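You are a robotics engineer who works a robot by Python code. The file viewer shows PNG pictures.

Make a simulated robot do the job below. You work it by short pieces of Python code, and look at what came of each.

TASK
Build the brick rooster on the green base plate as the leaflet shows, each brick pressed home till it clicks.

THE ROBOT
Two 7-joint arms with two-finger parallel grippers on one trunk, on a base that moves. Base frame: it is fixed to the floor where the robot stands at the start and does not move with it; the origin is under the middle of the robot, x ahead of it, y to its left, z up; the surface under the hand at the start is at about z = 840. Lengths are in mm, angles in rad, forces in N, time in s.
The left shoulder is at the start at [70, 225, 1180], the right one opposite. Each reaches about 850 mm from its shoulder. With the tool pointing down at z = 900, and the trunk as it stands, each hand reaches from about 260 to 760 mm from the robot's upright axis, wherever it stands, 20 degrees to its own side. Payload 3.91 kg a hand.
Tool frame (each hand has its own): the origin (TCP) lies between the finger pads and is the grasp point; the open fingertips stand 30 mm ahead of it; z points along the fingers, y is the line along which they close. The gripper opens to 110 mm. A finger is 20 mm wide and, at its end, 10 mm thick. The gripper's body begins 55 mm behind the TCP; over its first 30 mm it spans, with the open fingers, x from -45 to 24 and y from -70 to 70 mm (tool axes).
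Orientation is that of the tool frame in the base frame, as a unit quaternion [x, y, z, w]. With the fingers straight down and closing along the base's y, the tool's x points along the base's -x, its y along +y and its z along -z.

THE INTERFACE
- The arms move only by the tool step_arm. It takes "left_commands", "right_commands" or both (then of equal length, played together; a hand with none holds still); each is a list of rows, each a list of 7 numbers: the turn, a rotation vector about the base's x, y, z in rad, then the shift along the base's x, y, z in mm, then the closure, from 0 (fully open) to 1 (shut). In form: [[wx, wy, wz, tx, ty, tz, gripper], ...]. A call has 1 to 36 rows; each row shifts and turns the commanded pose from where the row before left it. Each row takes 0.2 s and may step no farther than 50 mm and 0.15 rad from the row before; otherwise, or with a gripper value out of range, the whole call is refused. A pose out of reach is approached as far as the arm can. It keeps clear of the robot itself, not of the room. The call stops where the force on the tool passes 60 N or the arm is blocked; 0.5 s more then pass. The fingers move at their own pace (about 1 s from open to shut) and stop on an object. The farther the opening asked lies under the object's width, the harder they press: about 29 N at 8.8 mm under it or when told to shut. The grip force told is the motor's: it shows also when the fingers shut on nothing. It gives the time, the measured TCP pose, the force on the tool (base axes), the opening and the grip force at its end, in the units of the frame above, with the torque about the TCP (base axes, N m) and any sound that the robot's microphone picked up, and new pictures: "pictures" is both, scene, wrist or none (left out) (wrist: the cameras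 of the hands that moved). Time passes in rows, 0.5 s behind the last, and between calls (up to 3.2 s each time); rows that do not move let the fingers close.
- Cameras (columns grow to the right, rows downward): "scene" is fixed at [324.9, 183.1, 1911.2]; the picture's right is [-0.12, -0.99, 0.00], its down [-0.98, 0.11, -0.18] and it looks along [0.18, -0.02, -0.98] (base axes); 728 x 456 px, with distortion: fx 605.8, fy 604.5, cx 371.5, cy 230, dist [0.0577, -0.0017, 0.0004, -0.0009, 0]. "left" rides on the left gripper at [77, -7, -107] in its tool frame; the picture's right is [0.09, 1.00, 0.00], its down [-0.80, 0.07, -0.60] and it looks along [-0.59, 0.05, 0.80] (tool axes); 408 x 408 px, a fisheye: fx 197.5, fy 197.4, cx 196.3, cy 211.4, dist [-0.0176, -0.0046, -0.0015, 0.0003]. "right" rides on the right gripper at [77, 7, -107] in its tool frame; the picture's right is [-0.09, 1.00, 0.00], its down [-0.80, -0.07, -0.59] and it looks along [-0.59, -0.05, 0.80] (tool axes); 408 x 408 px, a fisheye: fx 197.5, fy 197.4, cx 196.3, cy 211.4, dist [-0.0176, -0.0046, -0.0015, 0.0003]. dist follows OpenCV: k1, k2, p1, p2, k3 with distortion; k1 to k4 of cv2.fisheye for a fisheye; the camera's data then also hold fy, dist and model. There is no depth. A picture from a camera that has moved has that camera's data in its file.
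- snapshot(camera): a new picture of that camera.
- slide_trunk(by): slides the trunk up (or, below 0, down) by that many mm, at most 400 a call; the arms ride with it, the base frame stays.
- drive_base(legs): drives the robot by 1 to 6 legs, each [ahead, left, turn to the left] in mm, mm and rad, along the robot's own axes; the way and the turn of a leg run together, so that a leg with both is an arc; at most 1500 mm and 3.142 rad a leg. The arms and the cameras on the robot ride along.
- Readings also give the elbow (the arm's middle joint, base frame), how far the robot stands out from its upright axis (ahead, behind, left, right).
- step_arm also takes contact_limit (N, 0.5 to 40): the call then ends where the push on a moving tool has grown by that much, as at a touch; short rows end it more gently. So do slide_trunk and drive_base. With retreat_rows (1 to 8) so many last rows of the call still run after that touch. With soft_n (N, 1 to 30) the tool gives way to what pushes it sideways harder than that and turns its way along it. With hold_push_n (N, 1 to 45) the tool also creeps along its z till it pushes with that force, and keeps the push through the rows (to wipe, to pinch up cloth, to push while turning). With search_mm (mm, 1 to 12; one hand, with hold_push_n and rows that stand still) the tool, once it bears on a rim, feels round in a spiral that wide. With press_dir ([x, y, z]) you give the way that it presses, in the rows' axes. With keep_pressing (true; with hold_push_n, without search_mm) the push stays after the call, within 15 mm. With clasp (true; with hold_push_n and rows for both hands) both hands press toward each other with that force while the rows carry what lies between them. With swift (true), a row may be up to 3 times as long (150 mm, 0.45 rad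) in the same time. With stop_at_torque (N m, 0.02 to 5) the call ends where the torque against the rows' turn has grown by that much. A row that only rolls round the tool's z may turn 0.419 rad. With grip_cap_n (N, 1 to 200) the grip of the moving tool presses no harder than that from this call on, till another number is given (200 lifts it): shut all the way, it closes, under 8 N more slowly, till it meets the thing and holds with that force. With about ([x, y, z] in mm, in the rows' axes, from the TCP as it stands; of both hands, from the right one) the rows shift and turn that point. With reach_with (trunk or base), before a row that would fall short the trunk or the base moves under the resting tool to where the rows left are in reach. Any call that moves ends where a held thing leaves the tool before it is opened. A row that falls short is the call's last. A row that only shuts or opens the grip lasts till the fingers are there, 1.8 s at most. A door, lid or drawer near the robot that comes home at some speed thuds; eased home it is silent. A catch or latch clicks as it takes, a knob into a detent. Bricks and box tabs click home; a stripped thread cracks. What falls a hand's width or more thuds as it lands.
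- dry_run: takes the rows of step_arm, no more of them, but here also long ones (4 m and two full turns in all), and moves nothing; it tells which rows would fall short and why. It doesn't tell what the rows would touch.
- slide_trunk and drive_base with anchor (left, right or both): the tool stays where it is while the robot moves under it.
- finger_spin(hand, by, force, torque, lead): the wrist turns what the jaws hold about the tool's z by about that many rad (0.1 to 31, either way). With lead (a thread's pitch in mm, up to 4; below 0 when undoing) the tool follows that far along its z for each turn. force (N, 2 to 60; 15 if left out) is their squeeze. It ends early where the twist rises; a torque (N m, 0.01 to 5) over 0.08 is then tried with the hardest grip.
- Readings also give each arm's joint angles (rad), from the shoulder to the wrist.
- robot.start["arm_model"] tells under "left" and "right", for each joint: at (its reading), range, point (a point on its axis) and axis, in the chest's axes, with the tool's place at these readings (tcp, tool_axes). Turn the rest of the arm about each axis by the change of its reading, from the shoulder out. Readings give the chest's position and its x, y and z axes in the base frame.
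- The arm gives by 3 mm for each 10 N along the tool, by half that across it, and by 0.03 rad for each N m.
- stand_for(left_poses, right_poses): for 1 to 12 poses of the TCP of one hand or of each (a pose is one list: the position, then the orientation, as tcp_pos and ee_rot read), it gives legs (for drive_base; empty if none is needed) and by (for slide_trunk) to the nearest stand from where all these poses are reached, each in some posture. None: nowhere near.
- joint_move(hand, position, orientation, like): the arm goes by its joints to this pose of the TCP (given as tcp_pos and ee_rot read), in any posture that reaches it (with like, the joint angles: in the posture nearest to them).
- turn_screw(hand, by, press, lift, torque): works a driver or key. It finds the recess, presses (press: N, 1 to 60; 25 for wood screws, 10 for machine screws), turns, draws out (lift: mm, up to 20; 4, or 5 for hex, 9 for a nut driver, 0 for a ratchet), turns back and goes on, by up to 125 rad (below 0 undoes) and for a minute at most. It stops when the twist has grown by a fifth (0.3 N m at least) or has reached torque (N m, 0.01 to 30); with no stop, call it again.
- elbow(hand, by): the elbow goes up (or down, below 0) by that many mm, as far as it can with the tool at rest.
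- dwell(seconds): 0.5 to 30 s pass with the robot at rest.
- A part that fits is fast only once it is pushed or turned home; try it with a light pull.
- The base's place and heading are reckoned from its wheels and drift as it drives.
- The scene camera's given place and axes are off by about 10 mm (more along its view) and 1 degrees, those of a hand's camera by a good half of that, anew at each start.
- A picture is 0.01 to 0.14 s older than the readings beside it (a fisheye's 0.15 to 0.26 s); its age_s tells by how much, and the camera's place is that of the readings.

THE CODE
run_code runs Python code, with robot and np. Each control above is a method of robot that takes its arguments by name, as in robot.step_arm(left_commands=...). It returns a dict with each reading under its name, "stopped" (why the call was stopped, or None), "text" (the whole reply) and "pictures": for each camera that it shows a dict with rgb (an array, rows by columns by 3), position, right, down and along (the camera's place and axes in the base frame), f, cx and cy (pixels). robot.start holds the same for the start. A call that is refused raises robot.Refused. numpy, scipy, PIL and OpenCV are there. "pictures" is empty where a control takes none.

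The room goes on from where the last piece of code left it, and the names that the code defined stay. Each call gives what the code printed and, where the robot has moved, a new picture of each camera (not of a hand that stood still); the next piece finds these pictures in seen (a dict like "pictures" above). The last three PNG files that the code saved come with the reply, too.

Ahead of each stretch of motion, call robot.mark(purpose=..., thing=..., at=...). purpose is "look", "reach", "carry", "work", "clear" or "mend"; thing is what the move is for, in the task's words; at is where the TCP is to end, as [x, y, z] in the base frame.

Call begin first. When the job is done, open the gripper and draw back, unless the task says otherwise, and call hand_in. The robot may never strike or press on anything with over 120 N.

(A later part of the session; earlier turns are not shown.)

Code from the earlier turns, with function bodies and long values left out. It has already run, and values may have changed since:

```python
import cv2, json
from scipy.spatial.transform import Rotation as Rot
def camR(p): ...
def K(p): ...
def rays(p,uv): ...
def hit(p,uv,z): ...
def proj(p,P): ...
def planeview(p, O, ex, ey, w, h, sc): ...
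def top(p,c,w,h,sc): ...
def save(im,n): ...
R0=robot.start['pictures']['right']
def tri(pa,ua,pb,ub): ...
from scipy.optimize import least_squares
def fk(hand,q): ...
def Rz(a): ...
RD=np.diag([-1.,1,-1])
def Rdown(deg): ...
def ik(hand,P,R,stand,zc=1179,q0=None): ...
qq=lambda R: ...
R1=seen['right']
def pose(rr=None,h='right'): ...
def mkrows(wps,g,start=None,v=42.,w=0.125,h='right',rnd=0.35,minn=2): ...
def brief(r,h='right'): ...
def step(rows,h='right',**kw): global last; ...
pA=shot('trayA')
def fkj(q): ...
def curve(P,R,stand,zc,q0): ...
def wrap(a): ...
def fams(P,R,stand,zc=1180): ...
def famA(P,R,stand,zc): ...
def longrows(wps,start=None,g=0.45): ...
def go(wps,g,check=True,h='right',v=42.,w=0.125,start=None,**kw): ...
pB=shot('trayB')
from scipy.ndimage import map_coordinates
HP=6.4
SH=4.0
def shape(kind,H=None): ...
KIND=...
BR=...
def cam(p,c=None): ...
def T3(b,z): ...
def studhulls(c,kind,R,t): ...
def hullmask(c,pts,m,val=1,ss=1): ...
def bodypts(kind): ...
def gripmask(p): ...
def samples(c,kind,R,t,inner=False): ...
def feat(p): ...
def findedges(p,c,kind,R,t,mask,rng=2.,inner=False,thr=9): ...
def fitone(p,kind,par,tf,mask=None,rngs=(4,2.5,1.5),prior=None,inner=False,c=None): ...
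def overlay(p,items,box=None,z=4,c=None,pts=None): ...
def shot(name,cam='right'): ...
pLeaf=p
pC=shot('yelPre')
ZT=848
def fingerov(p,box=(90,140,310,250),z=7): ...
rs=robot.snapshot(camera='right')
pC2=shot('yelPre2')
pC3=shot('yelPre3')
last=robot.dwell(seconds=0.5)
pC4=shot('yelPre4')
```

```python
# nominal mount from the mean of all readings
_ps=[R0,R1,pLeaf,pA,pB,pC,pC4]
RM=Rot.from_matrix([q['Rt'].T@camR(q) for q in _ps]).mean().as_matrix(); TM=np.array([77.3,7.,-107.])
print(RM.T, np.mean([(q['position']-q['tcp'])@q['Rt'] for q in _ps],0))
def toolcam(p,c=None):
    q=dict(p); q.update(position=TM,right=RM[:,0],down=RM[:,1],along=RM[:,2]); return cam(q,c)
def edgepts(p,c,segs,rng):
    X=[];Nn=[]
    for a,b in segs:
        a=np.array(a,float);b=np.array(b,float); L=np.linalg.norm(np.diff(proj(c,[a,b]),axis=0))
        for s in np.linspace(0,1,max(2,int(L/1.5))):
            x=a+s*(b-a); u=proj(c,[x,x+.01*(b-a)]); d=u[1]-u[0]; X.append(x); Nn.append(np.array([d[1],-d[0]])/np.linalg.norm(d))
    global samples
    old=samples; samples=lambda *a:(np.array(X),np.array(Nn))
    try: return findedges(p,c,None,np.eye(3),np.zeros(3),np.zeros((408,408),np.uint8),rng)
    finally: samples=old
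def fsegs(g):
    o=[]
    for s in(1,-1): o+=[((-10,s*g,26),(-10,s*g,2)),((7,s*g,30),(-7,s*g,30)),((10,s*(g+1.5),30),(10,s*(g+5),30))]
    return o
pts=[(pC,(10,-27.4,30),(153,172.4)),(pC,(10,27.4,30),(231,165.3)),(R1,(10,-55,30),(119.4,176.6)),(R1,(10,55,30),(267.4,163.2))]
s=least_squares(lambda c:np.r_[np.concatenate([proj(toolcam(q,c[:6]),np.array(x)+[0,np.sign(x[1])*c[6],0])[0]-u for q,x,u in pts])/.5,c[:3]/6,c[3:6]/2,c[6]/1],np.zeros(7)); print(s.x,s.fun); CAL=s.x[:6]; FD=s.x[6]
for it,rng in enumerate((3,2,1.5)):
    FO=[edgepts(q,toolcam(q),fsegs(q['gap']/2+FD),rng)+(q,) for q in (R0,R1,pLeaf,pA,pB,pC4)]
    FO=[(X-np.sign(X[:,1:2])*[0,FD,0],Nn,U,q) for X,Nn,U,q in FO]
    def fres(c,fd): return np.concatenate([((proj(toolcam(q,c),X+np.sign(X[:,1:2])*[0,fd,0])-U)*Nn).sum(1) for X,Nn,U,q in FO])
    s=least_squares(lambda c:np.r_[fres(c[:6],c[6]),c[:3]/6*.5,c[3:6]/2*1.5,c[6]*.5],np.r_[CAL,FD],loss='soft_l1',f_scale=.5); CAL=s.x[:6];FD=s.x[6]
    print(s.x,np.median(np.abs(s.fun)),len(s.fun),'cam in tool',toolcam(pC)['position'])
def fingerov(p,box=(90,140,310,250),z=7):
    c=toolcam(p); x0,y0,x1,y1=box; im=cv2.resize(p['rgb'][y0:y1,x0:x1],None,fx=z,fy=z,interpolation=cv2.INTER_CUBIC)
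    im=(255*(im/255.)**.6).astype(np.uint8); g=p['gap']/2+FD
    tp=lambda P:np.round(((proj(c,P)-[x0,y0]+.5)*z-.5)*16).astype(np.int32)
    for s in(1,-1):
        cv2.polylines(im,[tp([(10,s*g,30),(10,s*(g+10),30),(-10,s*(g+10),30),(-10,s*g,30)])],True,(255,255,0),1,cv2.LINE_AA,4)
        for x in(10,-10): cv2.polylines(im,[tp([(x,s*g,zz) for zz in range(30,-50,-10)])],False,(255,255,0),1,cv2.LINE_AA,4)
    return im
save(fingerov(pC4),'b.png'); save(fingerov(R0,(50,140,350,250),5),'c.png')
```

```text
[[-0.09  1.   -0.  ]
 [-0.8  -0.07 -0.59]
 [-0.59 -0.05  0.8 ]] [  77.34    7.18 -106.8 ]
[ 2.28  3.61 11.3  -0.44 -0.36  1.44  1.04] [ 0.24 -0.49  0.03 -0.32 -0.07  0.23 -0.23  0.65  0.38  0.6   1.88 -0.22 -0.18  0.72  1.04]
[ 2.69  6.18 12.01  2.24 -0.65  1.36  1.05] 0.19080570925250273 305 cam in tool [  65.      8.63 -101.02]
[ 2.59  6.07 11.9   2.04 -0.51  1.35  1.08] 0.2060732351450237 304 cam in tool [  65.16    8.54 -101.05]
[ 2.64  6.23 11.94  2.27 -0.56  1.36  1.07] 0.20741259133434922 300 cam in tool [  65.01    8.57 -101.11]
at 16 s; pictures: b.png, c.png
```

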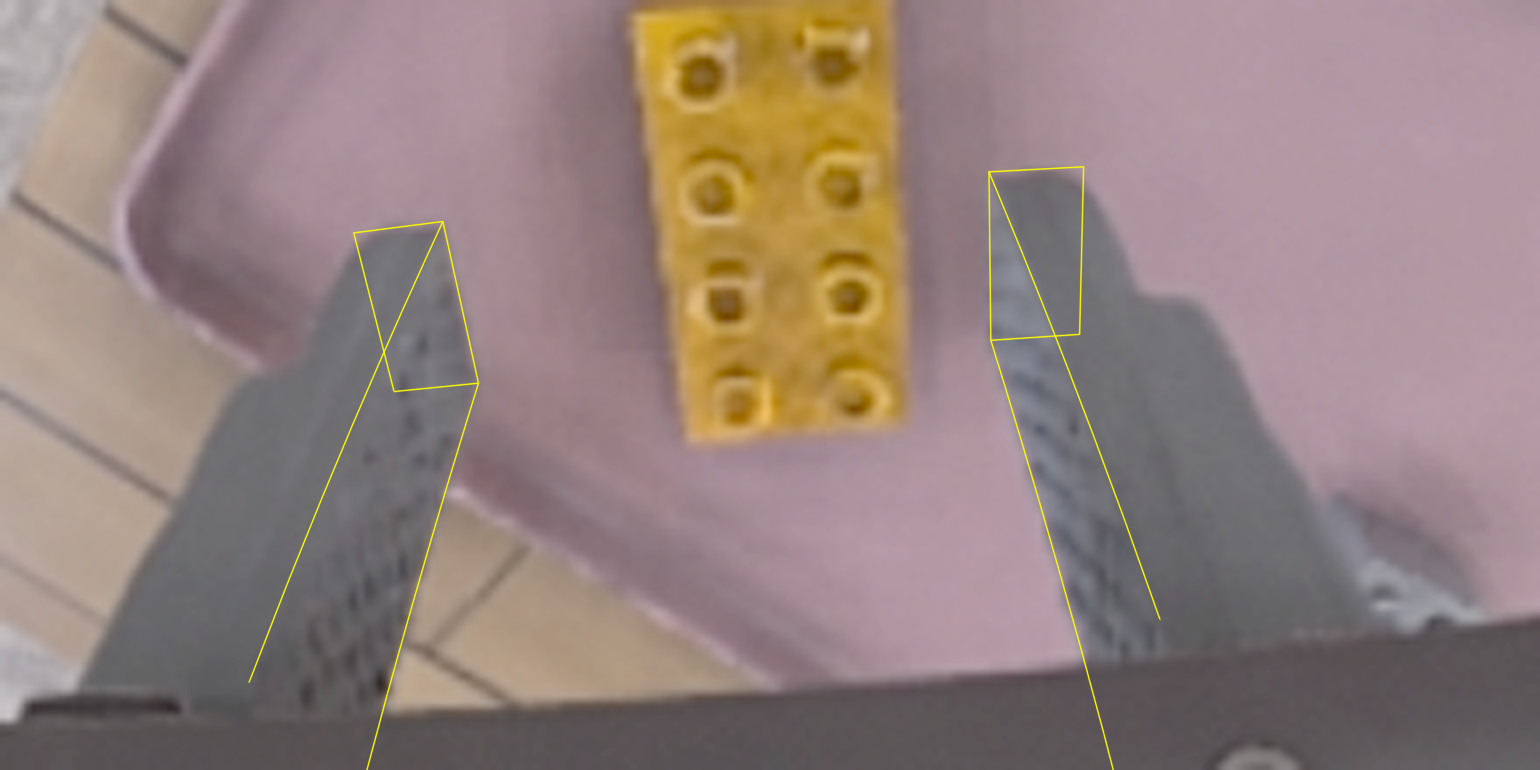

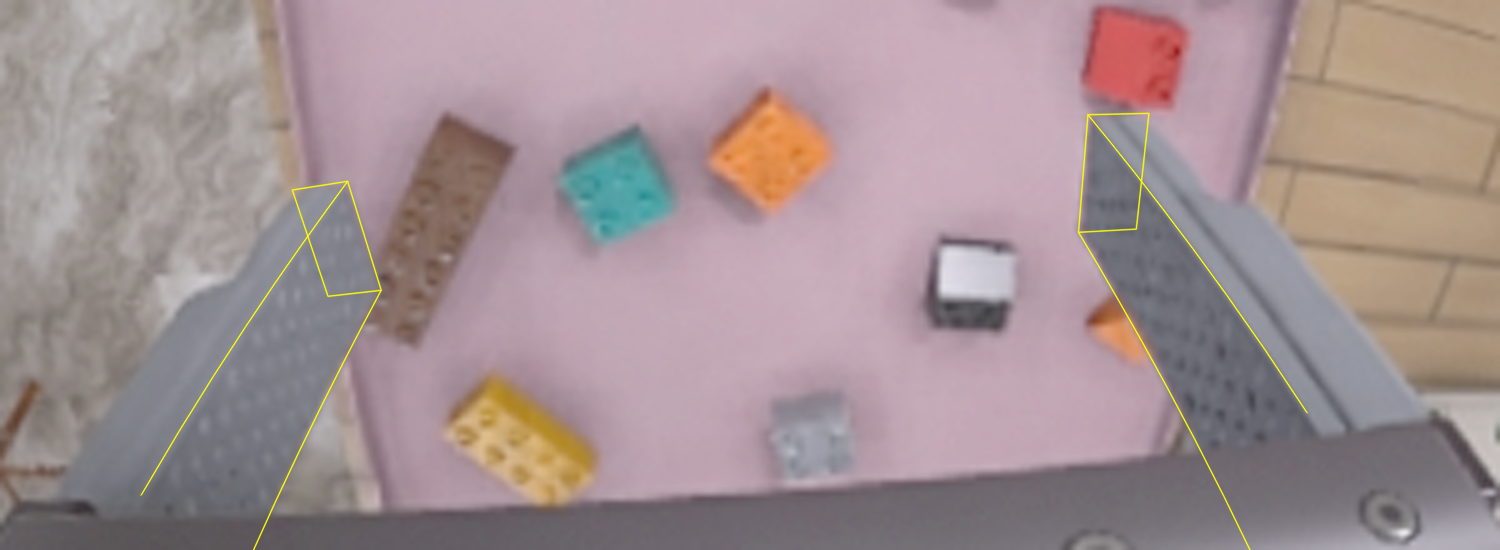

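```python
def coarse(p,kind,par,tf,span=10,stp=1.5,mask=None,c=None):
    """grid search of the image shift with the best outline contrast; gives shifted par"""
    c=c or cam(p); mask=gripmask(p) if mask is None else mask; R,t=tf(np.array(par,float))
    X,Nn=samples(c,kind,R,t)
    if len(X)<8: return np.array(par,float)
    F=feat(p); best=(-1,None); Hh,Ww=mask.shape
    for dx in np.arange(-span,span+.01,stp):
        for dy in np.arange(-span,span+.01,stp):
            a=np.array(par,float); a[0]+=dx;a[1]+=dy; R,t=tf(a); u=proj(c,X@R.T+t)
            ii=np.clip(np.round(u-1.3*Nn).astype(int),0,[Ww-1,Hh-1]); oo=np.clip(np.round(u+1.3*Nn).astype(int),0,[Ww-1,Hh-1])
            ok=(mask[oo[:,1],oo[:,0]]==0)
            A_=F[ii[:,1],ii[:,0]];B_=F[oo[:,1],oo[:,0]]; d=A_-B_; mh=(A_+B_); mh/=np.maximum(np.linalg.norm(mh,axis=1,keepdims=True),1); pa=(d*mh).sum(1)
            g=np.sqrt(np.maximum((d*d).sum(1)-pa**2,0)+.15*pa**2); sc=(np.sqrt(g)*ok).sum()/(ok.sum()+12)
            if sc>best[0]: best=(sc,a)
    return best[1]
ZT=845.
EST={}
for q,nm in ((pC4,'C'),(pB,'B'),(pA,'A'),(R0,'R0')):
  print(nm)
  for k in BR:
    tf=lambda a:T3(a,a[3])
    a0=coarse(q,KIND[k],list(BR[k])+[ZT],tf,span=16,stp=2)
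    a,ob,md=fitone(q,KIND[k],a0,tf,prior=np.array([.02,.02,.02,.1]),rngs=(2.5,2,1.5))
    if a is not None: EST[nm,k]=a; print('  ',k,a,round(md,2),len(ob[0]))
save(overlay(pC4,[(KIND[k],*T3(a,a[3])) for (nm,k),a in EST.items() if nm=='C'],(130,20,408,250),5),'a.png')
```

```text
C
   yel [ 746.29 -194.42   38.03  844.38] 0.09 121
   brown [ 636.54 -209.68  -35.57  843.17] 0.17 141
   teal [ 623.21 -130.91   21.34  844.57] 0.18 74
   orange [613.42 -73.63  41.99 843.74] 0.15 58
   black [676.32  11.45 172.2  838.45] 0.19 40
   redS [581.44  63.08 -96.72 844.65] 0.1 31
B
   yel [ 746.44 -199.1    37.81  840.31] 0.16 96
   brown [ 631.52 -215.29  -35.78  831.93] 0.14 116
   teal [ 621.58 -135.4    21.3   845.27] 0.07 67
   orange [612.35 -78.28  41.06 844.75] 0.18 59
   grayF [749.4  -68.96   6.07 846.5 ] 0.13 13
   black [676.58  -1.62 169.05 845.37] 0.04 30
   osl2 [702.49  73.29 -36.71 846.13] 0.13 17
   redS [579.23  62.47 -98.23 841.06] 0.12 38
   grayN [533.87   1.97 -35.54 849.08] 0.25 29
   red22 [502.46 -50.94  -6.56 842.54] 0.05 40
   ypl [465.47  36.86 -47.76 844.97] 0.07 20
   blue [521.91 104.69  17.23 843.19] 0.12 41
A
   grayF [751.   -64.94   6.58 843.07] 0.15 39
   osl2 [701.73  78.68 -37.82 846.13] 0.2 61
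R0
   yel [ 741.06 -202.69   37.61  844.64] 0.04 28
   brown [ 635.42 -220.18  -36.7   836.5 ] 0.07 55
   teal [ 623.16 -139.98   20.61  836.25] 0.06 35
   orange [614.16 -81.13  43.62 836.53] 0.17 36
   grayF [747.02 -72.35   6.92 845.21] 0.13 21
   black [701.6    5.42 167.3  807.86] 0.19 31
   redS [581.89  57.3  -98.91 842.22] 0.14 30
   grayN [531.91   3.18 -35.53 844.38] 0.09 45
   red22 [505.1  -53.05  -8.1  833.06] 0.2 47
   ypl [465.58  35.7  -48.09 844.  ] 0.05 56
   blue24 [435.69 -62.36  80.93 844.97] 0.11 78
   osl1 [ 451.08 -147.73  191.08  844.4 ] 0.17 46
   blue [523.63 101.18  18.13 843.4 ] 0.05 43
at 16 s; pictures: a.png
```

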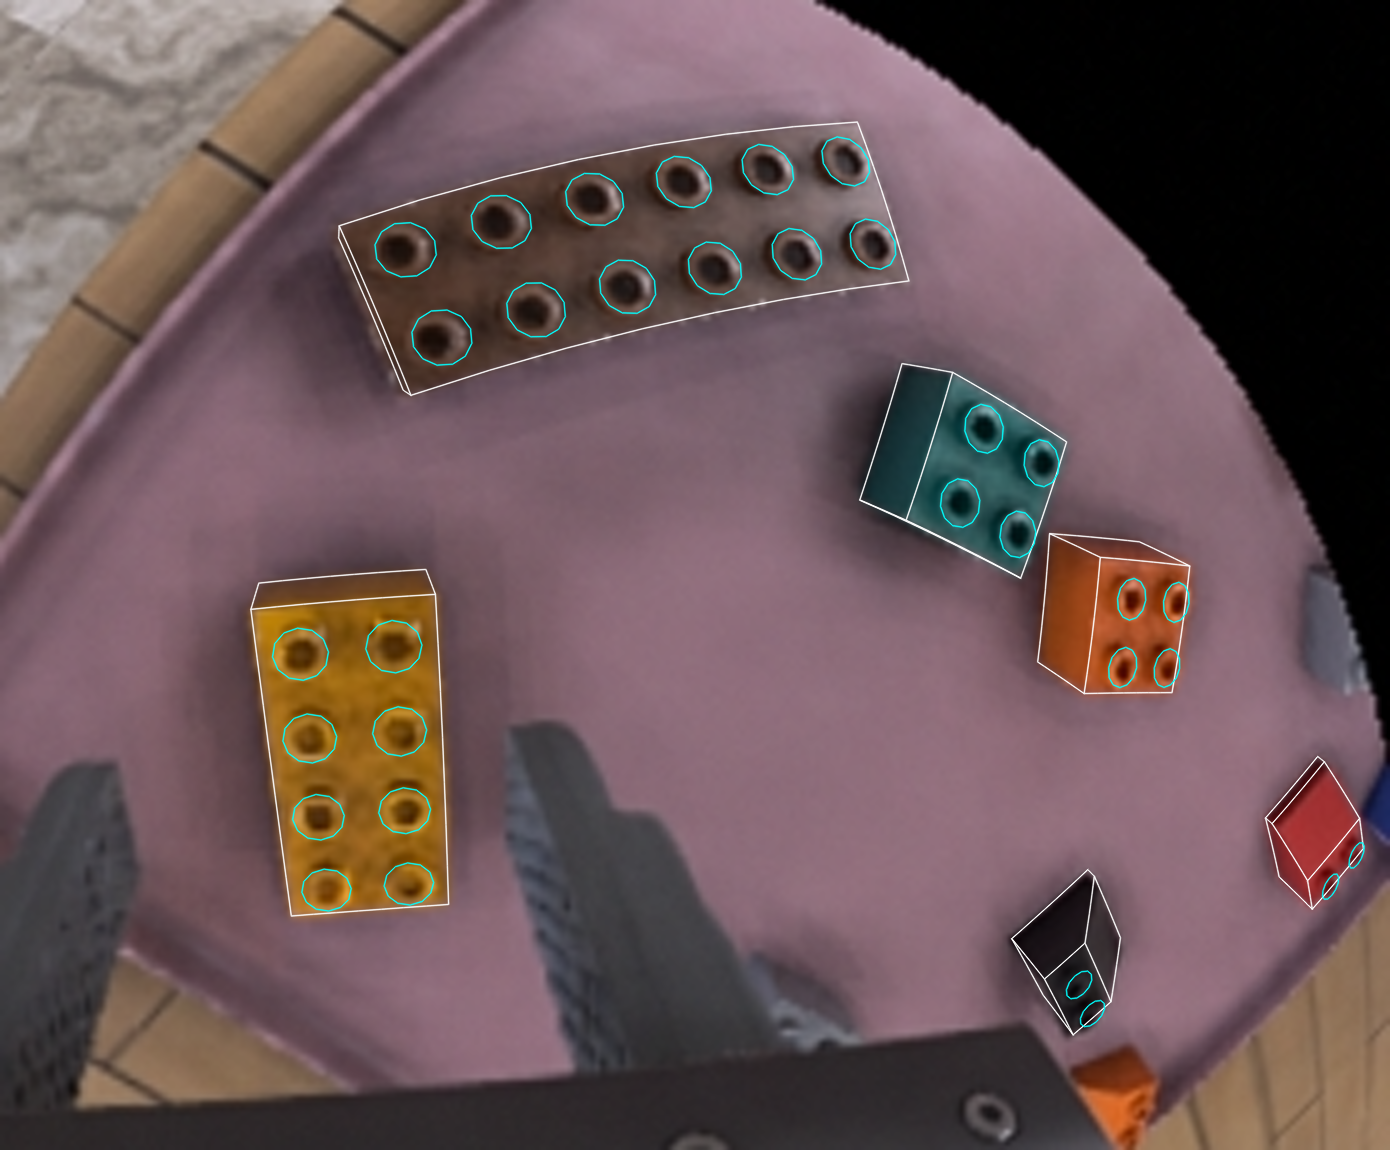

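```python
for k in BR:
    if ('C',k) in EST and k not in('black','redS'): BR[k]=list(EST['C',k][:3])
    elif ('A',k) in EST: BR[k]=list(EST['A',k][:3])
    elif k in('black','redS'): BR[k]=list(EST['B',k][:3]+[1,4.5,0])
    else: BR[k]=list(EST['R0',k][:3]+[0,6,-.5])
ZT=844.
def ppose(p):
    Rt=camR(p)@RM.T; return p['position']-Rt@TM,Rt
def still(g,n=2): return [[0,0,0,0,0,0,float(g)] for i in range(n)]
def go(wps,g,check=True,h='right',v=42.,w=0.125,start=None,tail=2,pre=[],post=[],**kw):
    rows=mkrows(wps,g,h=h,v=v,w=w,start=start); rows=list(pre)+rows+still(rows[-1][6],tail)+list(post)
    if check:
        t=robot.dry_run(**{h+'_commands':rows})['text']
        if 'every row is in reach' not in t: raise RuntimeError(t)
    return step(rows,h=h,**kw)
b=BR['yel']
go([([b[0],b[1],ZT+38],Rdown(b[2]))],0.56,start=ppose(pC4),v=18,tail=1,post=still(1,1)+still(1,1))
pD=shot('yelGrip')
def intool(p,R,t):
    P,Rt=ppose(p); return (t-P)@Rt, Rot.from_matrix((Rt@RD).T@R).as_euler('ZYX',degrees=True)
a,ob,md=fitone(pD,KIND['yel'],list(b)+[ZT],lambda a:T3(a,a[3]),prior=np.array([.02,.02,.02,.1]),rngs=(3,2,1.5)); print(a,md,len(ob[0]),intool(pD,*T3(a,a[3])),ppose(pD)[0])
save(overlay(pD,[(KIND['yel'],*T3(a,a[3]))],(120,100,280,250),7,pts=ob[2]),'a.png')
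```

```text
t 18.5 P [ 745.  -193.4  882.2] yaw,pitch,roll [37.81  0.25 -0.03] F [-0.5, 1.3, -0.3] T [0.01, -0.02, 0.02] gap 30.4 gf 28.4 stop None
   q [1.3, 1.255, -2.154, 0.628, -0.922, 0.585, 1.035] chest [100.8, 281.7, 1309.1]
   | right joints allow a turn about the tool's z of: [2.443, -4.189]
[ 746.08 -194.3    37.61  846.54] 0.12937049922651137 73 (array([-0.6 ,  0.1 , 36.83]), array([-0.13, -0.16, -0.01])) [ 745.75 -194.69  883.38]
at 19 s; pictures: scene, right, a.png
```

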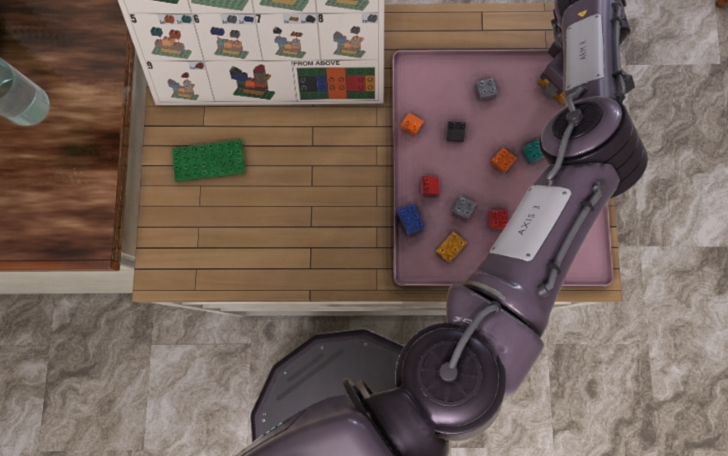

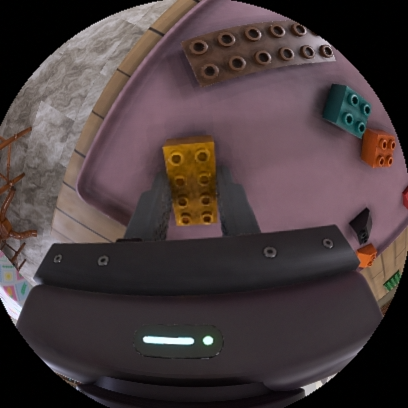

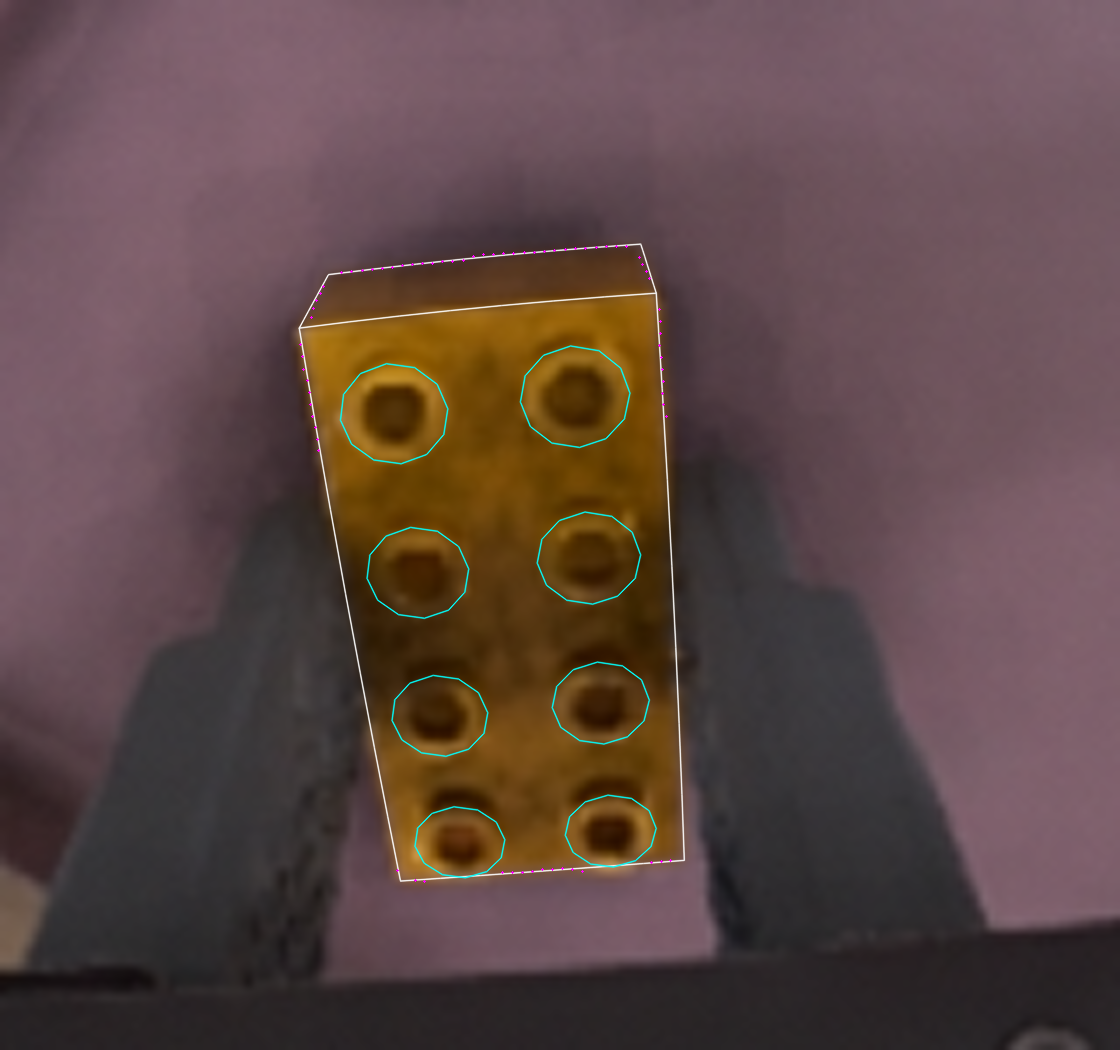

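```python
_ang=np.linspace(0,2*np.pi,16,endpoint=False); _cc=np.c_[np.cos(_ang),np.sin(_ang),0*_ang]
def findstuds(p,c,kind,R,t,mask,rng=2.,sel=None,minc=0.05):
    if 'lg' not in p: p['lg']=cv2.GaussianBlur(np.log(p['rgb'].astype(np.float32).mean(2)+6),(0,0),.5)
    st=shape(kind)[4]+[0,0,SH]; X=[];U=[]; g=np.arange(-rng,rng+.01,.25); DU,DV=np.meshgrid(g,g)
    for i,s in enumerate(st):
        if sel is not None and not sel(s): continue
        u0=proj(c,s@R.T+t)[0]; ring=proj(c,(s+3.9*_cc)@R.T+t); inn=proj(c,np.r_[s+2.0*_cc,s+1.0*_cc[::2]]@R.T+t)
        if ring.min()<4 or ring.max()>min(mask.shape)-5 and p['model']=='fisheye': continue
        if mask[np.round(ring[:,1]).astype(int),np.round(ring[:,0]).astype(int)].any(): continue
        f=lambda P:map_coordinates(p['lg'],[P[:,1][None,None]+DV[...,None],P[:,0][None,None]+DU[...,None]],order=1)
        rg=f(ring); rg=np.minimum(rg,np.percentile(rg,75,axis=2)[...,None]); sc=rg.mean(2)-f(inn).mean(2)
        j,k=np.unravel_index(sc.argmax(),sc.shape)
        if sc.max()<minc or j in(0,len(g)-1) or k in(0,len(g)-1): continue
        w=np.maximum(sc-.8*sc.max(),0); X.append(s); U.append(u0+[(w*DU).sum()/w.sum(),(w*DV).sum()/w.sum()])
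    return np.array(X).reshape(-1,3),np.array(U).reshape(-1,2)
def fitmulti(p,parts,par,tf,prior,mask=None,rngs=(2.5,2,1.5),c=None,ws=2.,we=1.,inner=False,verbose=False):
    """parts: [(kind,Rlocal,tlocal,mask or None)], all rigid with tf(par)"""
    c=c or cam(p); gm=gripmask(p) if mask is None else mask; par=np.array(par,float); p0=par.copy()
    for rng in rngs:
        R,t=tf(par); XE=[];NE=[];UE=[];XS=[];US=[]
        for kind,Rl,tl,m in parts:
            mm=gm if m is None else gm|m
            X,Nn,U=findedges(p,c,kind,R@Rl,R@tl+t,mm,rng,inner); XE.append(X@Rl.T+tl);NE.append(Nn);UE.append(U)
            X,U=findstuds(p,c,kind,R@Rl,R@tl+t,mm,max(rng,2)); XS.append(X@Rl.T+tl);US.append(U)
        XE,NE,UE,XS,US=map(np.concatenate,(XE,NE,UE,XS,US))
        def f(a):
            R,t=tf(a)
            return np.r_[we*((proj(c,XE@R.T+t)-UE)*NE).sum(1),np.tile((proj(c,XS@R.T+t)-US).ravel(),int(ws*ws))]
        if len(XE)+len(XS)*4<10: return None,None
        s=least_squares(lambda a:np.r_[f(a),np.tile((a-p0)*prior/4,16)],par,loss='soft_l1' if rng>2 else 'cauchy',f_scale=.4); par=s.x
    R,t=tf(par); re=((proj(c,XE@R.T+t)-UE)*NE).sum(1); rs=proj(c,XS@R.T+t)-US
    return par,dict(XE=XE,NE=NE,UE=UE,XS=XS,US=US,txt='ne %d med %.2f bias %.2f ns %d med %.2f mean %s'%(len(re),np.median(np.abs(re)) if len(re) else 0,-np.median(re) if len(re) else 0,len(rs),np.median(np.abs(rs)) if len(rs) else 0,rs.mean(0) if len(rs) else ''))
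I3=np.eye(3);Z3=np.zeros(3); tf4=lambda a:T3(a,a[3]); PF=np.array([.02,.02,.02,.05])
for q in (pC4,pD):
    for k in('yel','brown','teal','orange'):
        for we in (1,.01):
            a,o=fitmulti(q,[(KIND[k],I3,Z3,None)],list(BR[k])+[ZT],tf4,PF,we=we,mask=None if k!='yel' else np.zeros((408,408),np.uint8)); print(k,we,a,o['txt'])
a0=coarse(R1,KIND['plate'],[675,455,-90,840],tf4,span=20,stp=2)
a,ob,md=fitone(R1,KIND['plate'],a0,tf4,prior=PF); print(a,md)
PL=a.copy()
save(overlay(R1,[(KIND['plate'],*tf4(a))],(120,115,230,200),10),'a.png')
```

```text
yel 1 [ 746.16 -194.41   38.08  845.17] ne 121 med 0.13 bias -0.02 ns 8 med 0.13 mean [-0.17 -0.15]
yel 0.01 [ 745.87 -194.45   38.07  846.02] ne 121 med 0.16 bias -0.05 ns 8 med 0.07 mean [-0.   -0.02]
brown 1 [ 637.78 -210.34  -35.73  845.95] ne 147 med 0.37 bias -0.29 ns 12 med 0.11 mean [-0.1   0.05]
brown 0.01 [ 638.   -210.51  -35.71  847.15] ne 148 med 0.47 bias -0.44 ns 12 med 0.05 mean [0. 0.]
teal 1 [ 623.39 -131.15   21.28  845.14] ne 74 med 0.14 bias -0.02 ns 4 med 0.05 mean [-0.1  -0.03]
teal 0.01 [ 623.83 -131.94   21.09  846.47] ne 74 med 0.18 bias -0.15 ns 4 med 0.05 mean [-0.01 -0.  ]
orange 1 [613.85 -74.39  41.95 844.93] ne 58 med 0.20 bias -0.03 ns 4 med 0.15 mean [-0.08 -0.21]
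orange 0.01 [614.71 -75.98  42.4  846.79] ne 58 med 0.18 bias -0.12 ns 4 med 0.02 mean [-0.  0.]
yel 1 [ 746.09 -194.3    37.31  846.76] ne 159 med 0.26 bias -0.06 ns 8 med 0.13 mean [-0.14 -0.28]
yel 0.01 [ 745.6  -194.55   37.23  848.12] ne 161 med 0.36 bias -0.34 ns 8 med 0.09 mean [-0.1  -0.01]
brown 1 [ 638.33 -210.39  -35.54  846.91] ne 150 med 0.25 bias -0.15 ns 9 med 0.22 mean [-0.12  0.06]
brown 0.01 [ 638.89 -210.52  -35.7   848.79] ne 149 med 0.56 bias -0.56 ns 8 med 0.05 mean [-0.01  0.  ]
teal 1 [ 623.84 -130.64   21.43  846.44] ne 74 med 0.16 bias -0.07 ns 4 med 0.10 mean [-0.13 -0.11]
teal 0.01 [ 624.68 -131.79   21.05  848.01] ne 78 med 0.39 bias -0.29 ns 4 med 0.06 mean [-0.  0.]
orange 1 [614.49 -74.26  42.35 846.63] ne 53 med 0.19 bias -0.06 ns 3 med 0.26 mean [-0.1  -0.43]
orange 0.01 [615.47 -75.67  42.51 848.07] ne 54 med 0.64 bias -0.43 ns 3 med 0.05 mean [-0. -0.]
[676.21 454.05 -89.3  836.79] 0.06739882603496637
at 19 s; pictures: a.png
```

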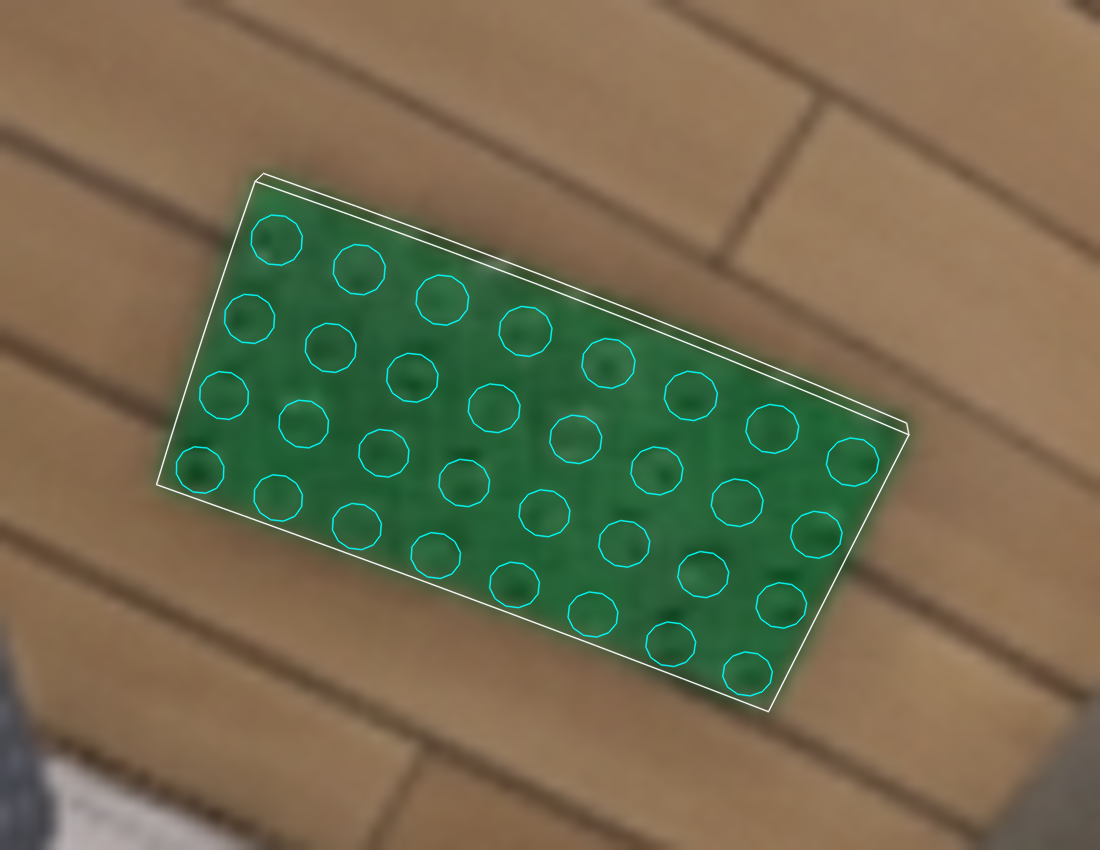

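```python
SH=4.5
for k in('brown','teal','orange'):
    a,o=fitmulti(pC4,[(KIND[k],I3,Z3,None)],list(BR[k])+[ZT],tf4,PF,we=.3); BR[k]=list(a[:3]); print(k,a)
ZT=846.
robot.mark(purpose="carry",thing="yellow 2x4 brick",at=[676,454,884])
go([([738,-190,945],Rdown(38)),([680,100,950],Rdown(65)),([676,454,945],Rdown(90.7)),([676,454,905],Rdown(90.7))],1,start=ppose(pD))
pE=shot('yelHover')
def heldtf(p):
    P,Rt=ppose(p)
    return lambda a:(Rt@RD@Rot.from_euler('ZYX',[a[2],a[4],a[5]],degrees=True).as_matrix(),P+Rt@np.array([a[0],a[1],a[3]]))
Zm=np.zeros((408,408),np.uint8)
h,o=fitmulti(pE,[(KIND['yel'],I3,Z3,None)],[-.6,0,0,36,0,0],heldtf(pE),np.array([.02,.02,.02,.05,.3,.3]),mask=Zm,we=.3); print(h,o['txt'])
def occl(p,kind,R,t,d=3):
    m=np.zeros(p['rgb'].shape[:2],np.uint8); hullmask(cam(p),bodypts(kind)@R.T+t,m); return cv2.dilate(m,np.ones((2*d+1,2*d+1),np.uint8))
mk=gripmask(pE)|occl(pE,KIND['yel'],*heldtf(pE)(h))
a0=coarse(pE,KIND['plate'],[676,454,-89.3,841],tf4,span=7,stp=1,mask=mk)
a,o=fitmulti(pE,[(KIND['plate'],I3,Z3,None)],a0,tf4,PF,mask=mk,we=.3); print(a0,a,o['txt'],heldtf(pE)(h)[1])
save(overlay(pE,[(KIND['yel'],*heldtf(pE)(h)),(KIND['plate'],*tf4(a))],(120,60,280,250),6,pts=np.r_[o['UE'],o['US']]),'a.png')
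```

```text
brown [ 637.94 -210.48  -35.7   846.43]
teal [ 623.49 -131.34   21.18  845.11]
orange [614.08 -74.59  42.33 844.92]
t 23.9 P [676.  453.4 903.1] yaw,pitch,roll [90.49 -0.08 -0.08] F [0.8, 0.2, 0.1] T [-0.01, 0.01, 0.0] gap 30.4 gf 29.3 stop None
   q [1.491, 0.279, -1.981, 1.009, -1.152, 0.155, 1.293] chest [100.6, 285.7, 1309.8]
   | right joints allow a turn about the tool's z of: [1.92, -4.712]
[-0.1  -0.08 -0.25 35.6  -0.32 -0.89] ne 152 med 0.18 bias -0.02 ns 8 med 0.21 mean [ 0.04 -0.14]
[677.  455.  -89.3 841. ] [676.66 454.55 -89.27 839.96] ne 121 med 0.31 bias -0.31 ns 8 med 0.08 mean [-0.05  0.07] [675.92 454.04 867.37]
at 24 s; pictures: scene, right, a.png
```

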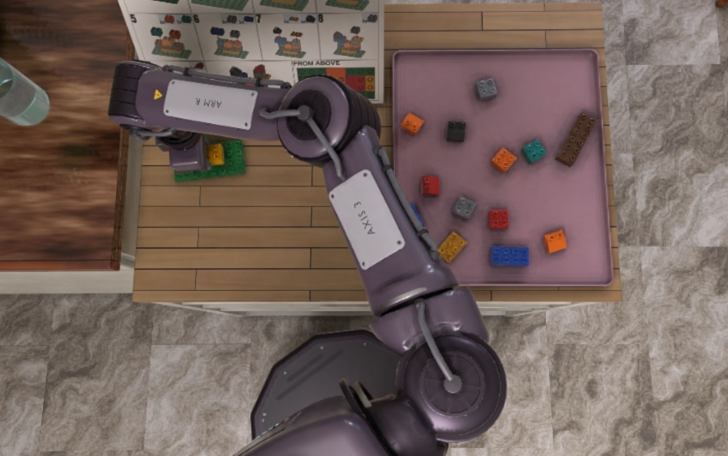

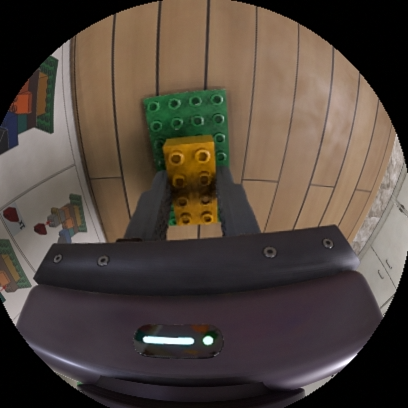

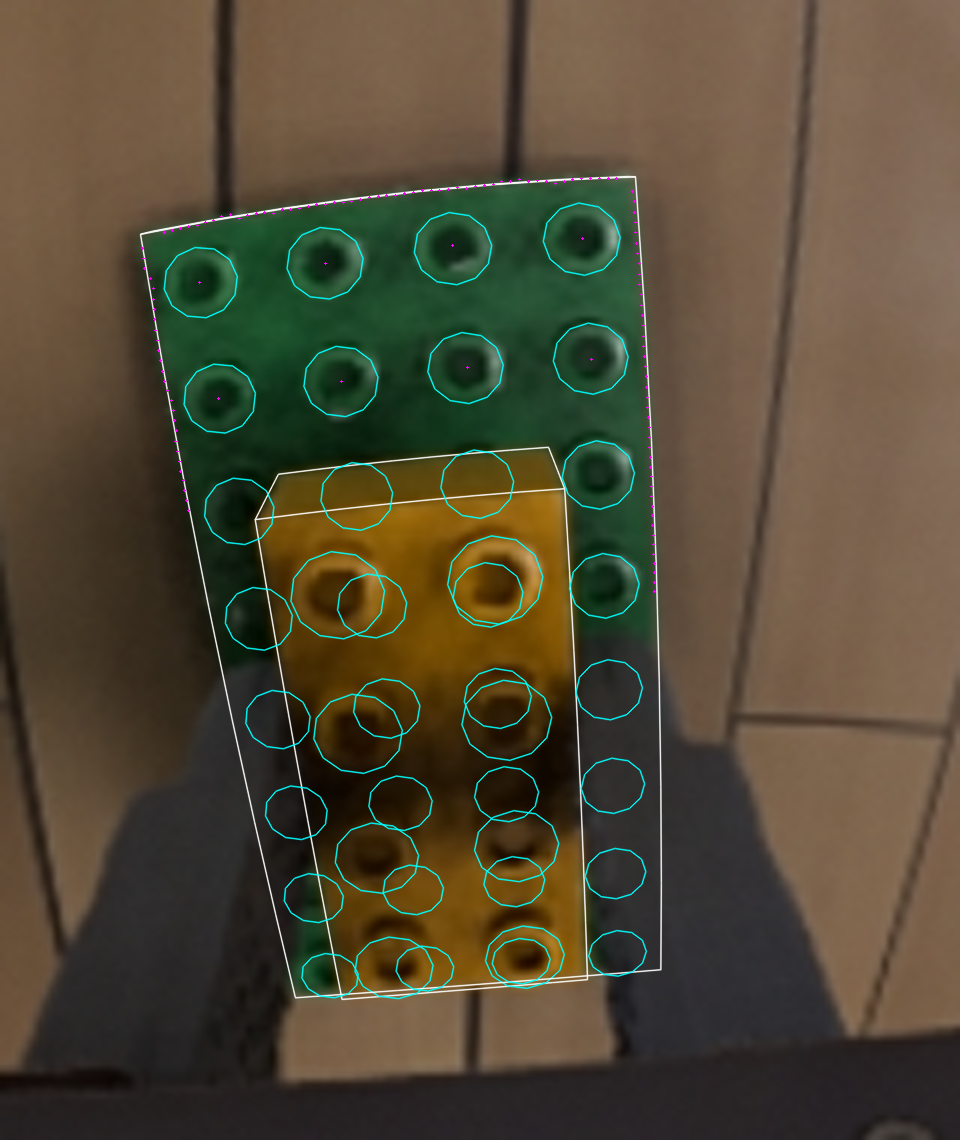

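```python
PL=a.copy()
def aligned(p,Rb,tb,Rg,tg):
    """tool pose that puts the held brick (Rb,tb) at (Rg,tg)"""
    P,Rt=ppose(p); D=Rg@Rb.T
    return tg+D@(P-tb), D@Rt
Rb,tb=heldtf(pE)([h[0],h[1],h[2],h[3],0,0])
Pg,Rg=aligned(pE,Rb,tb,Rz(np.radians(PL[2]+180)),np.array([PL[0],PL[1],PL[3]+HP]))
print(Pg,ppose(pE)[0])
go([(Pg+[0,0,6.5],Rg)],1,start=ppose(pE),v=8,tail=1)
robot.mark(purpose="work",thing="yellow 2x4 brick",at=list(map(float,Pg)))
step(still(1,7),hold_push_n=22)
pF=shot('yelPress'); print(ppose(pF)[0])
h2,o=fitmulti(pF,[(KIND['yel'],I3,Z3,None)],h,heldtf(pF),np.array([.02,.02,.02,.05,.3,.3]),mask=Zm,we=.3); print(h2,o['txt'])
mk=gripmask(pF)|occl(pF,KIND['yel'],*heldtf(pF)(h2))
a,o=fitmulti(pF,[(KIND['plate'],I3,Z3,None)],PL,tf4,PF,mask=mk,we=.3); print(a,o['txt'],heldtf(pF)(h2)[1])
save(overlay(pF,[(KIND['yel'],*heldtf(pF)(h2)),(KIND['plate'],*tf4(a))],(120,60,280,250),6,pts=np.r_[o['UE'],o['US']]),'a.png')
```

```text
[676.58 454.45 881.95] [675.8  453.82 902.96]
t 24.9 P [676.5 454.7 887.9] yaw,pitch,roll [91.13  0.    0.  ] F [-0.6, 0.4, 0.6] T [0.02, 0.0, -0.02] gap 30.4 gf 29.1 stop None
   q [1.463, 0.255, -1.991, 0.965, -1.134, 0.159, 1.271] chest [100.7, 285.8, 1309.8]
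   | right joints allow a turn about the tool's z of: [2.094, -4.538]
t 26.4 P [677.  454.1 881.7] yaw,pitch,roll [90.97  0.08 -0.08] F [-2.9, -3.7, 21.7] T [-0.25, -0.04, 0.08] gap 30.4 gf 28.5 stop None
   q [1.443, 0.23, -2.0, 0.911, -1.127, 0.171, 1.251] chest [97.2, 282.7, 1311.3]
   | right joints allow a turn about the tool's z of: [2.094, -4.538]
   | heard: click
[676.89 455.02 881.49]
[-0.28 -0.15 -0.27 35.91 -0.46 -0.94] ne 159 med 0.19 bias 0.01 ns 8 med 0.09 mean [ 0.03 -0.11]
[676.62 455.06 -89.3  839.18] ne 147 med 0.25 bias -0.21 ns 9 med 0.13 mean [-0.09  0.03] [677.06 455.21 845.58]
at 26 s; pictures: scene, right, a.png
```

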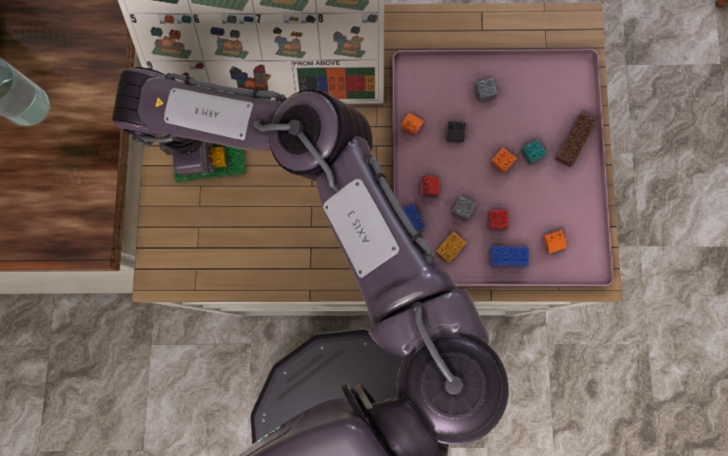

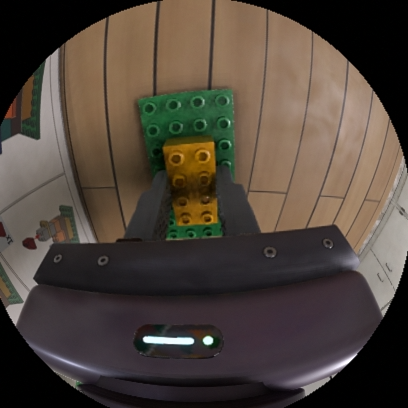

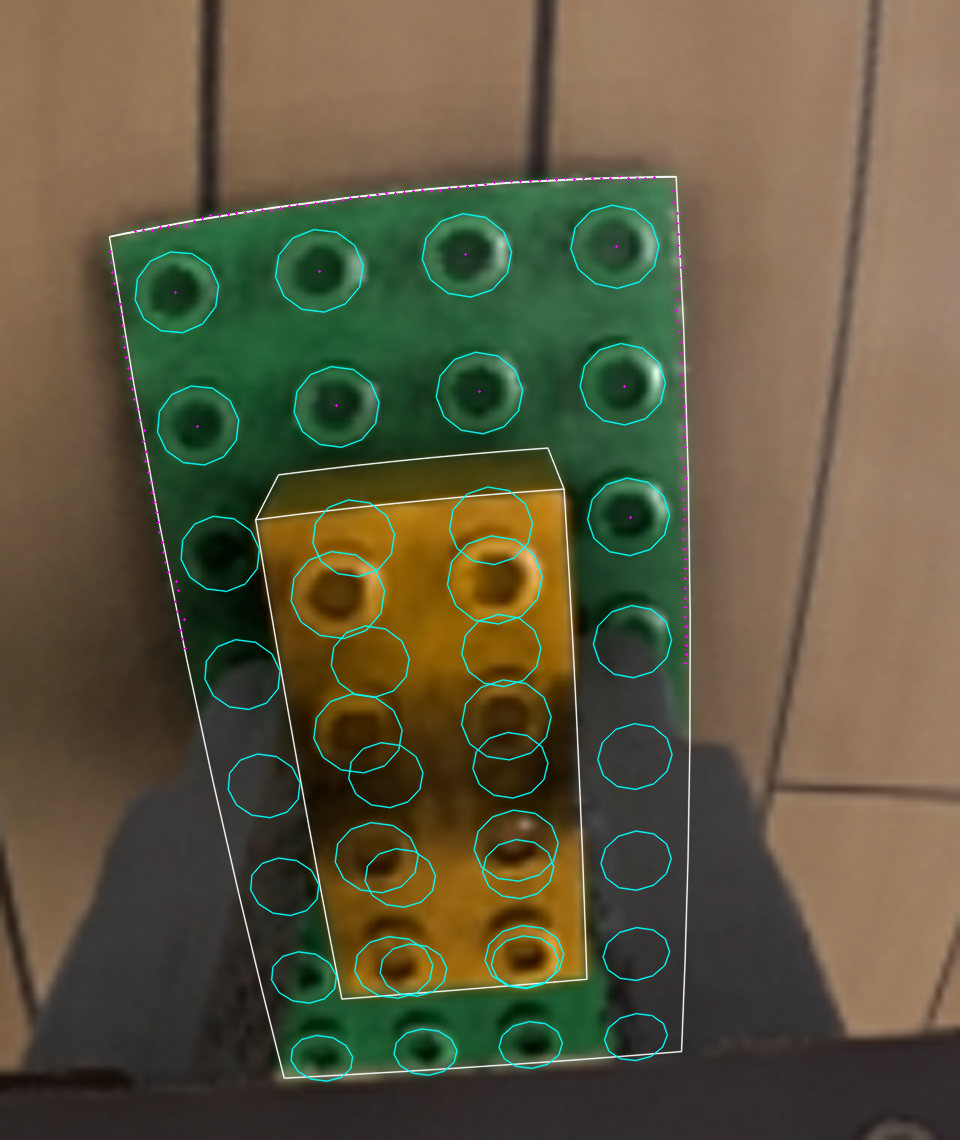

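```python
last=robot.dwell(seconds=0.5); brief(last)
```

```text
t 26.9 P [677.  454.2 881.7] yaw,pitch,roll [90.97  0.08 -0.08] F [-2.2, -4.6, 21.1] T [-0.19, -0.11, 0.02] gap 30.4 gf 29.0 stop None
   q [1.443, 0.23, -2.0, 0.911, -1.127, 0.171, 1.251] chest [97.1, 282.6, 1311.3]
at 27 s; pictures: scene
```

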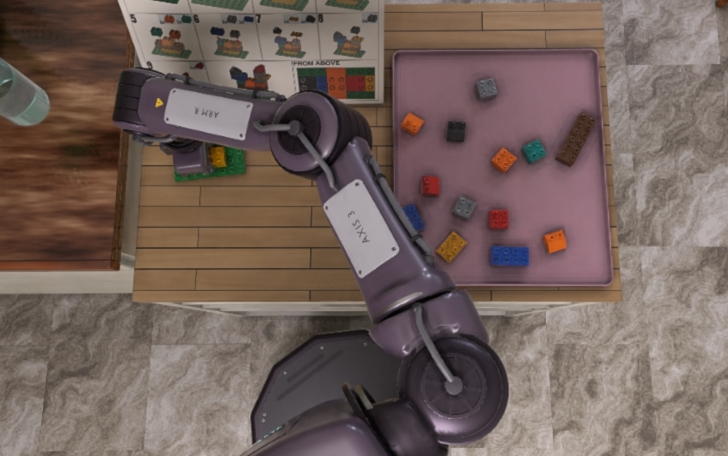

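```python
PL=a.copy(); PL[3]=839.7
def cl(gap): return 1-gap/110.
def leave_and_go(wps,gap0,gap1,push,thing,at,up=45):
    """ease the push, open, rise, then fly on"""
    P,R=pose()
    robot.mark(purpose="clear",thing=thing[0],at=list(map(float,P+[0,0,up])))
    g0=cl(gap0)
    pre=[[0,0,0,0,0,0.3*push,g0],[0,0,0,0,0,.5,g0]]
    rows=mkrows([(P+[0,0,up],R)]+wps,g0,start=(P,R))
    n=len(rows)
    for i,rw in enumerate(rows): rw[6]=g0+(cl(gap1)-g0)*float(i>=4)
    rows=pre+rows+still(cl(gap1),2)
    t=robot.dry_run(right_commands=rows)['text']
    if 'every row is in reach' not in t: raise RuntimeError(t)
    robot.mark(purpose="reach",thing=thing[1],at=list(map(float,at)))
    return step(rows)
b=BR['brown']; yaw=b[2]+180
leave_and_go([([660,120,960],Rdown(115)),([b[0],b[1],950],Rdown(yaw)),([b[0],b[1],922],Rdown(yaw))],50,50,21,("yellow 2x4 brick","brown 2x6 brick"),[b[0],b[1],880],up=55)
pG=shot('brownPre')
def measure(p,k,z=None,mask=None,span=6,we=.3):
    a0=coarse(p,KIND[k],list(BR[k])+[ZT],tf4,span=span,stp=1,mask=mask)
    pr=PF.copy()
    if z is not None: pr[3]=z
    a,o=fitmulti(p,[(KIND[k],I3,Z3,None)],a0,tf4,pr,we=we,mask=mask)
    print(k,np.array(BR[k]),'->',a,o and o['txt']); return a
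ZT=845.5
res={k:measure(pG,k) for k in('brown','teal','orange','osl1','red22')}
save(overlay(pG,[(KIND[k],*tf4(a)) for k,a in res.items() if a is not None],(100,20,408,250),5),'a.png')
```

```text
t 32.5 P [ 636.8 -210.7  919. ] yaw,pitch,roll [144.11  -0.11   0.4 ] F [0.2, -0.9, -1.0] T [0.03, 0.02, 0.01] gap 50.5 gf 0.0 stop None
   q [1.599, 1.789, -2.044, 1.225, -1.15, 0.138, -0.958] chest [99.9, 281.0, 1309.5]
   | right joints allow a turn about the tool's z of: [4.189, -2.094]
brown [ 637.94 -210.48  -35.7 ] -> [ 639.03 -210.43  -36.07  847.27] ne 139 med 0.25 bias -0.24 ns 12 med 0.11 mean [ 0.04 -0.01]
teal [ 623.49 -131.34   21.18] -> None None
orange [614.08 -74.59  42.33] -> None None
osl1 [ 451.08 -141.73  190.58] -> None None
red22 [505.1  -47.05  -8.6 ] -> None None
at 32 s; pictures: scene, right, a.png
```

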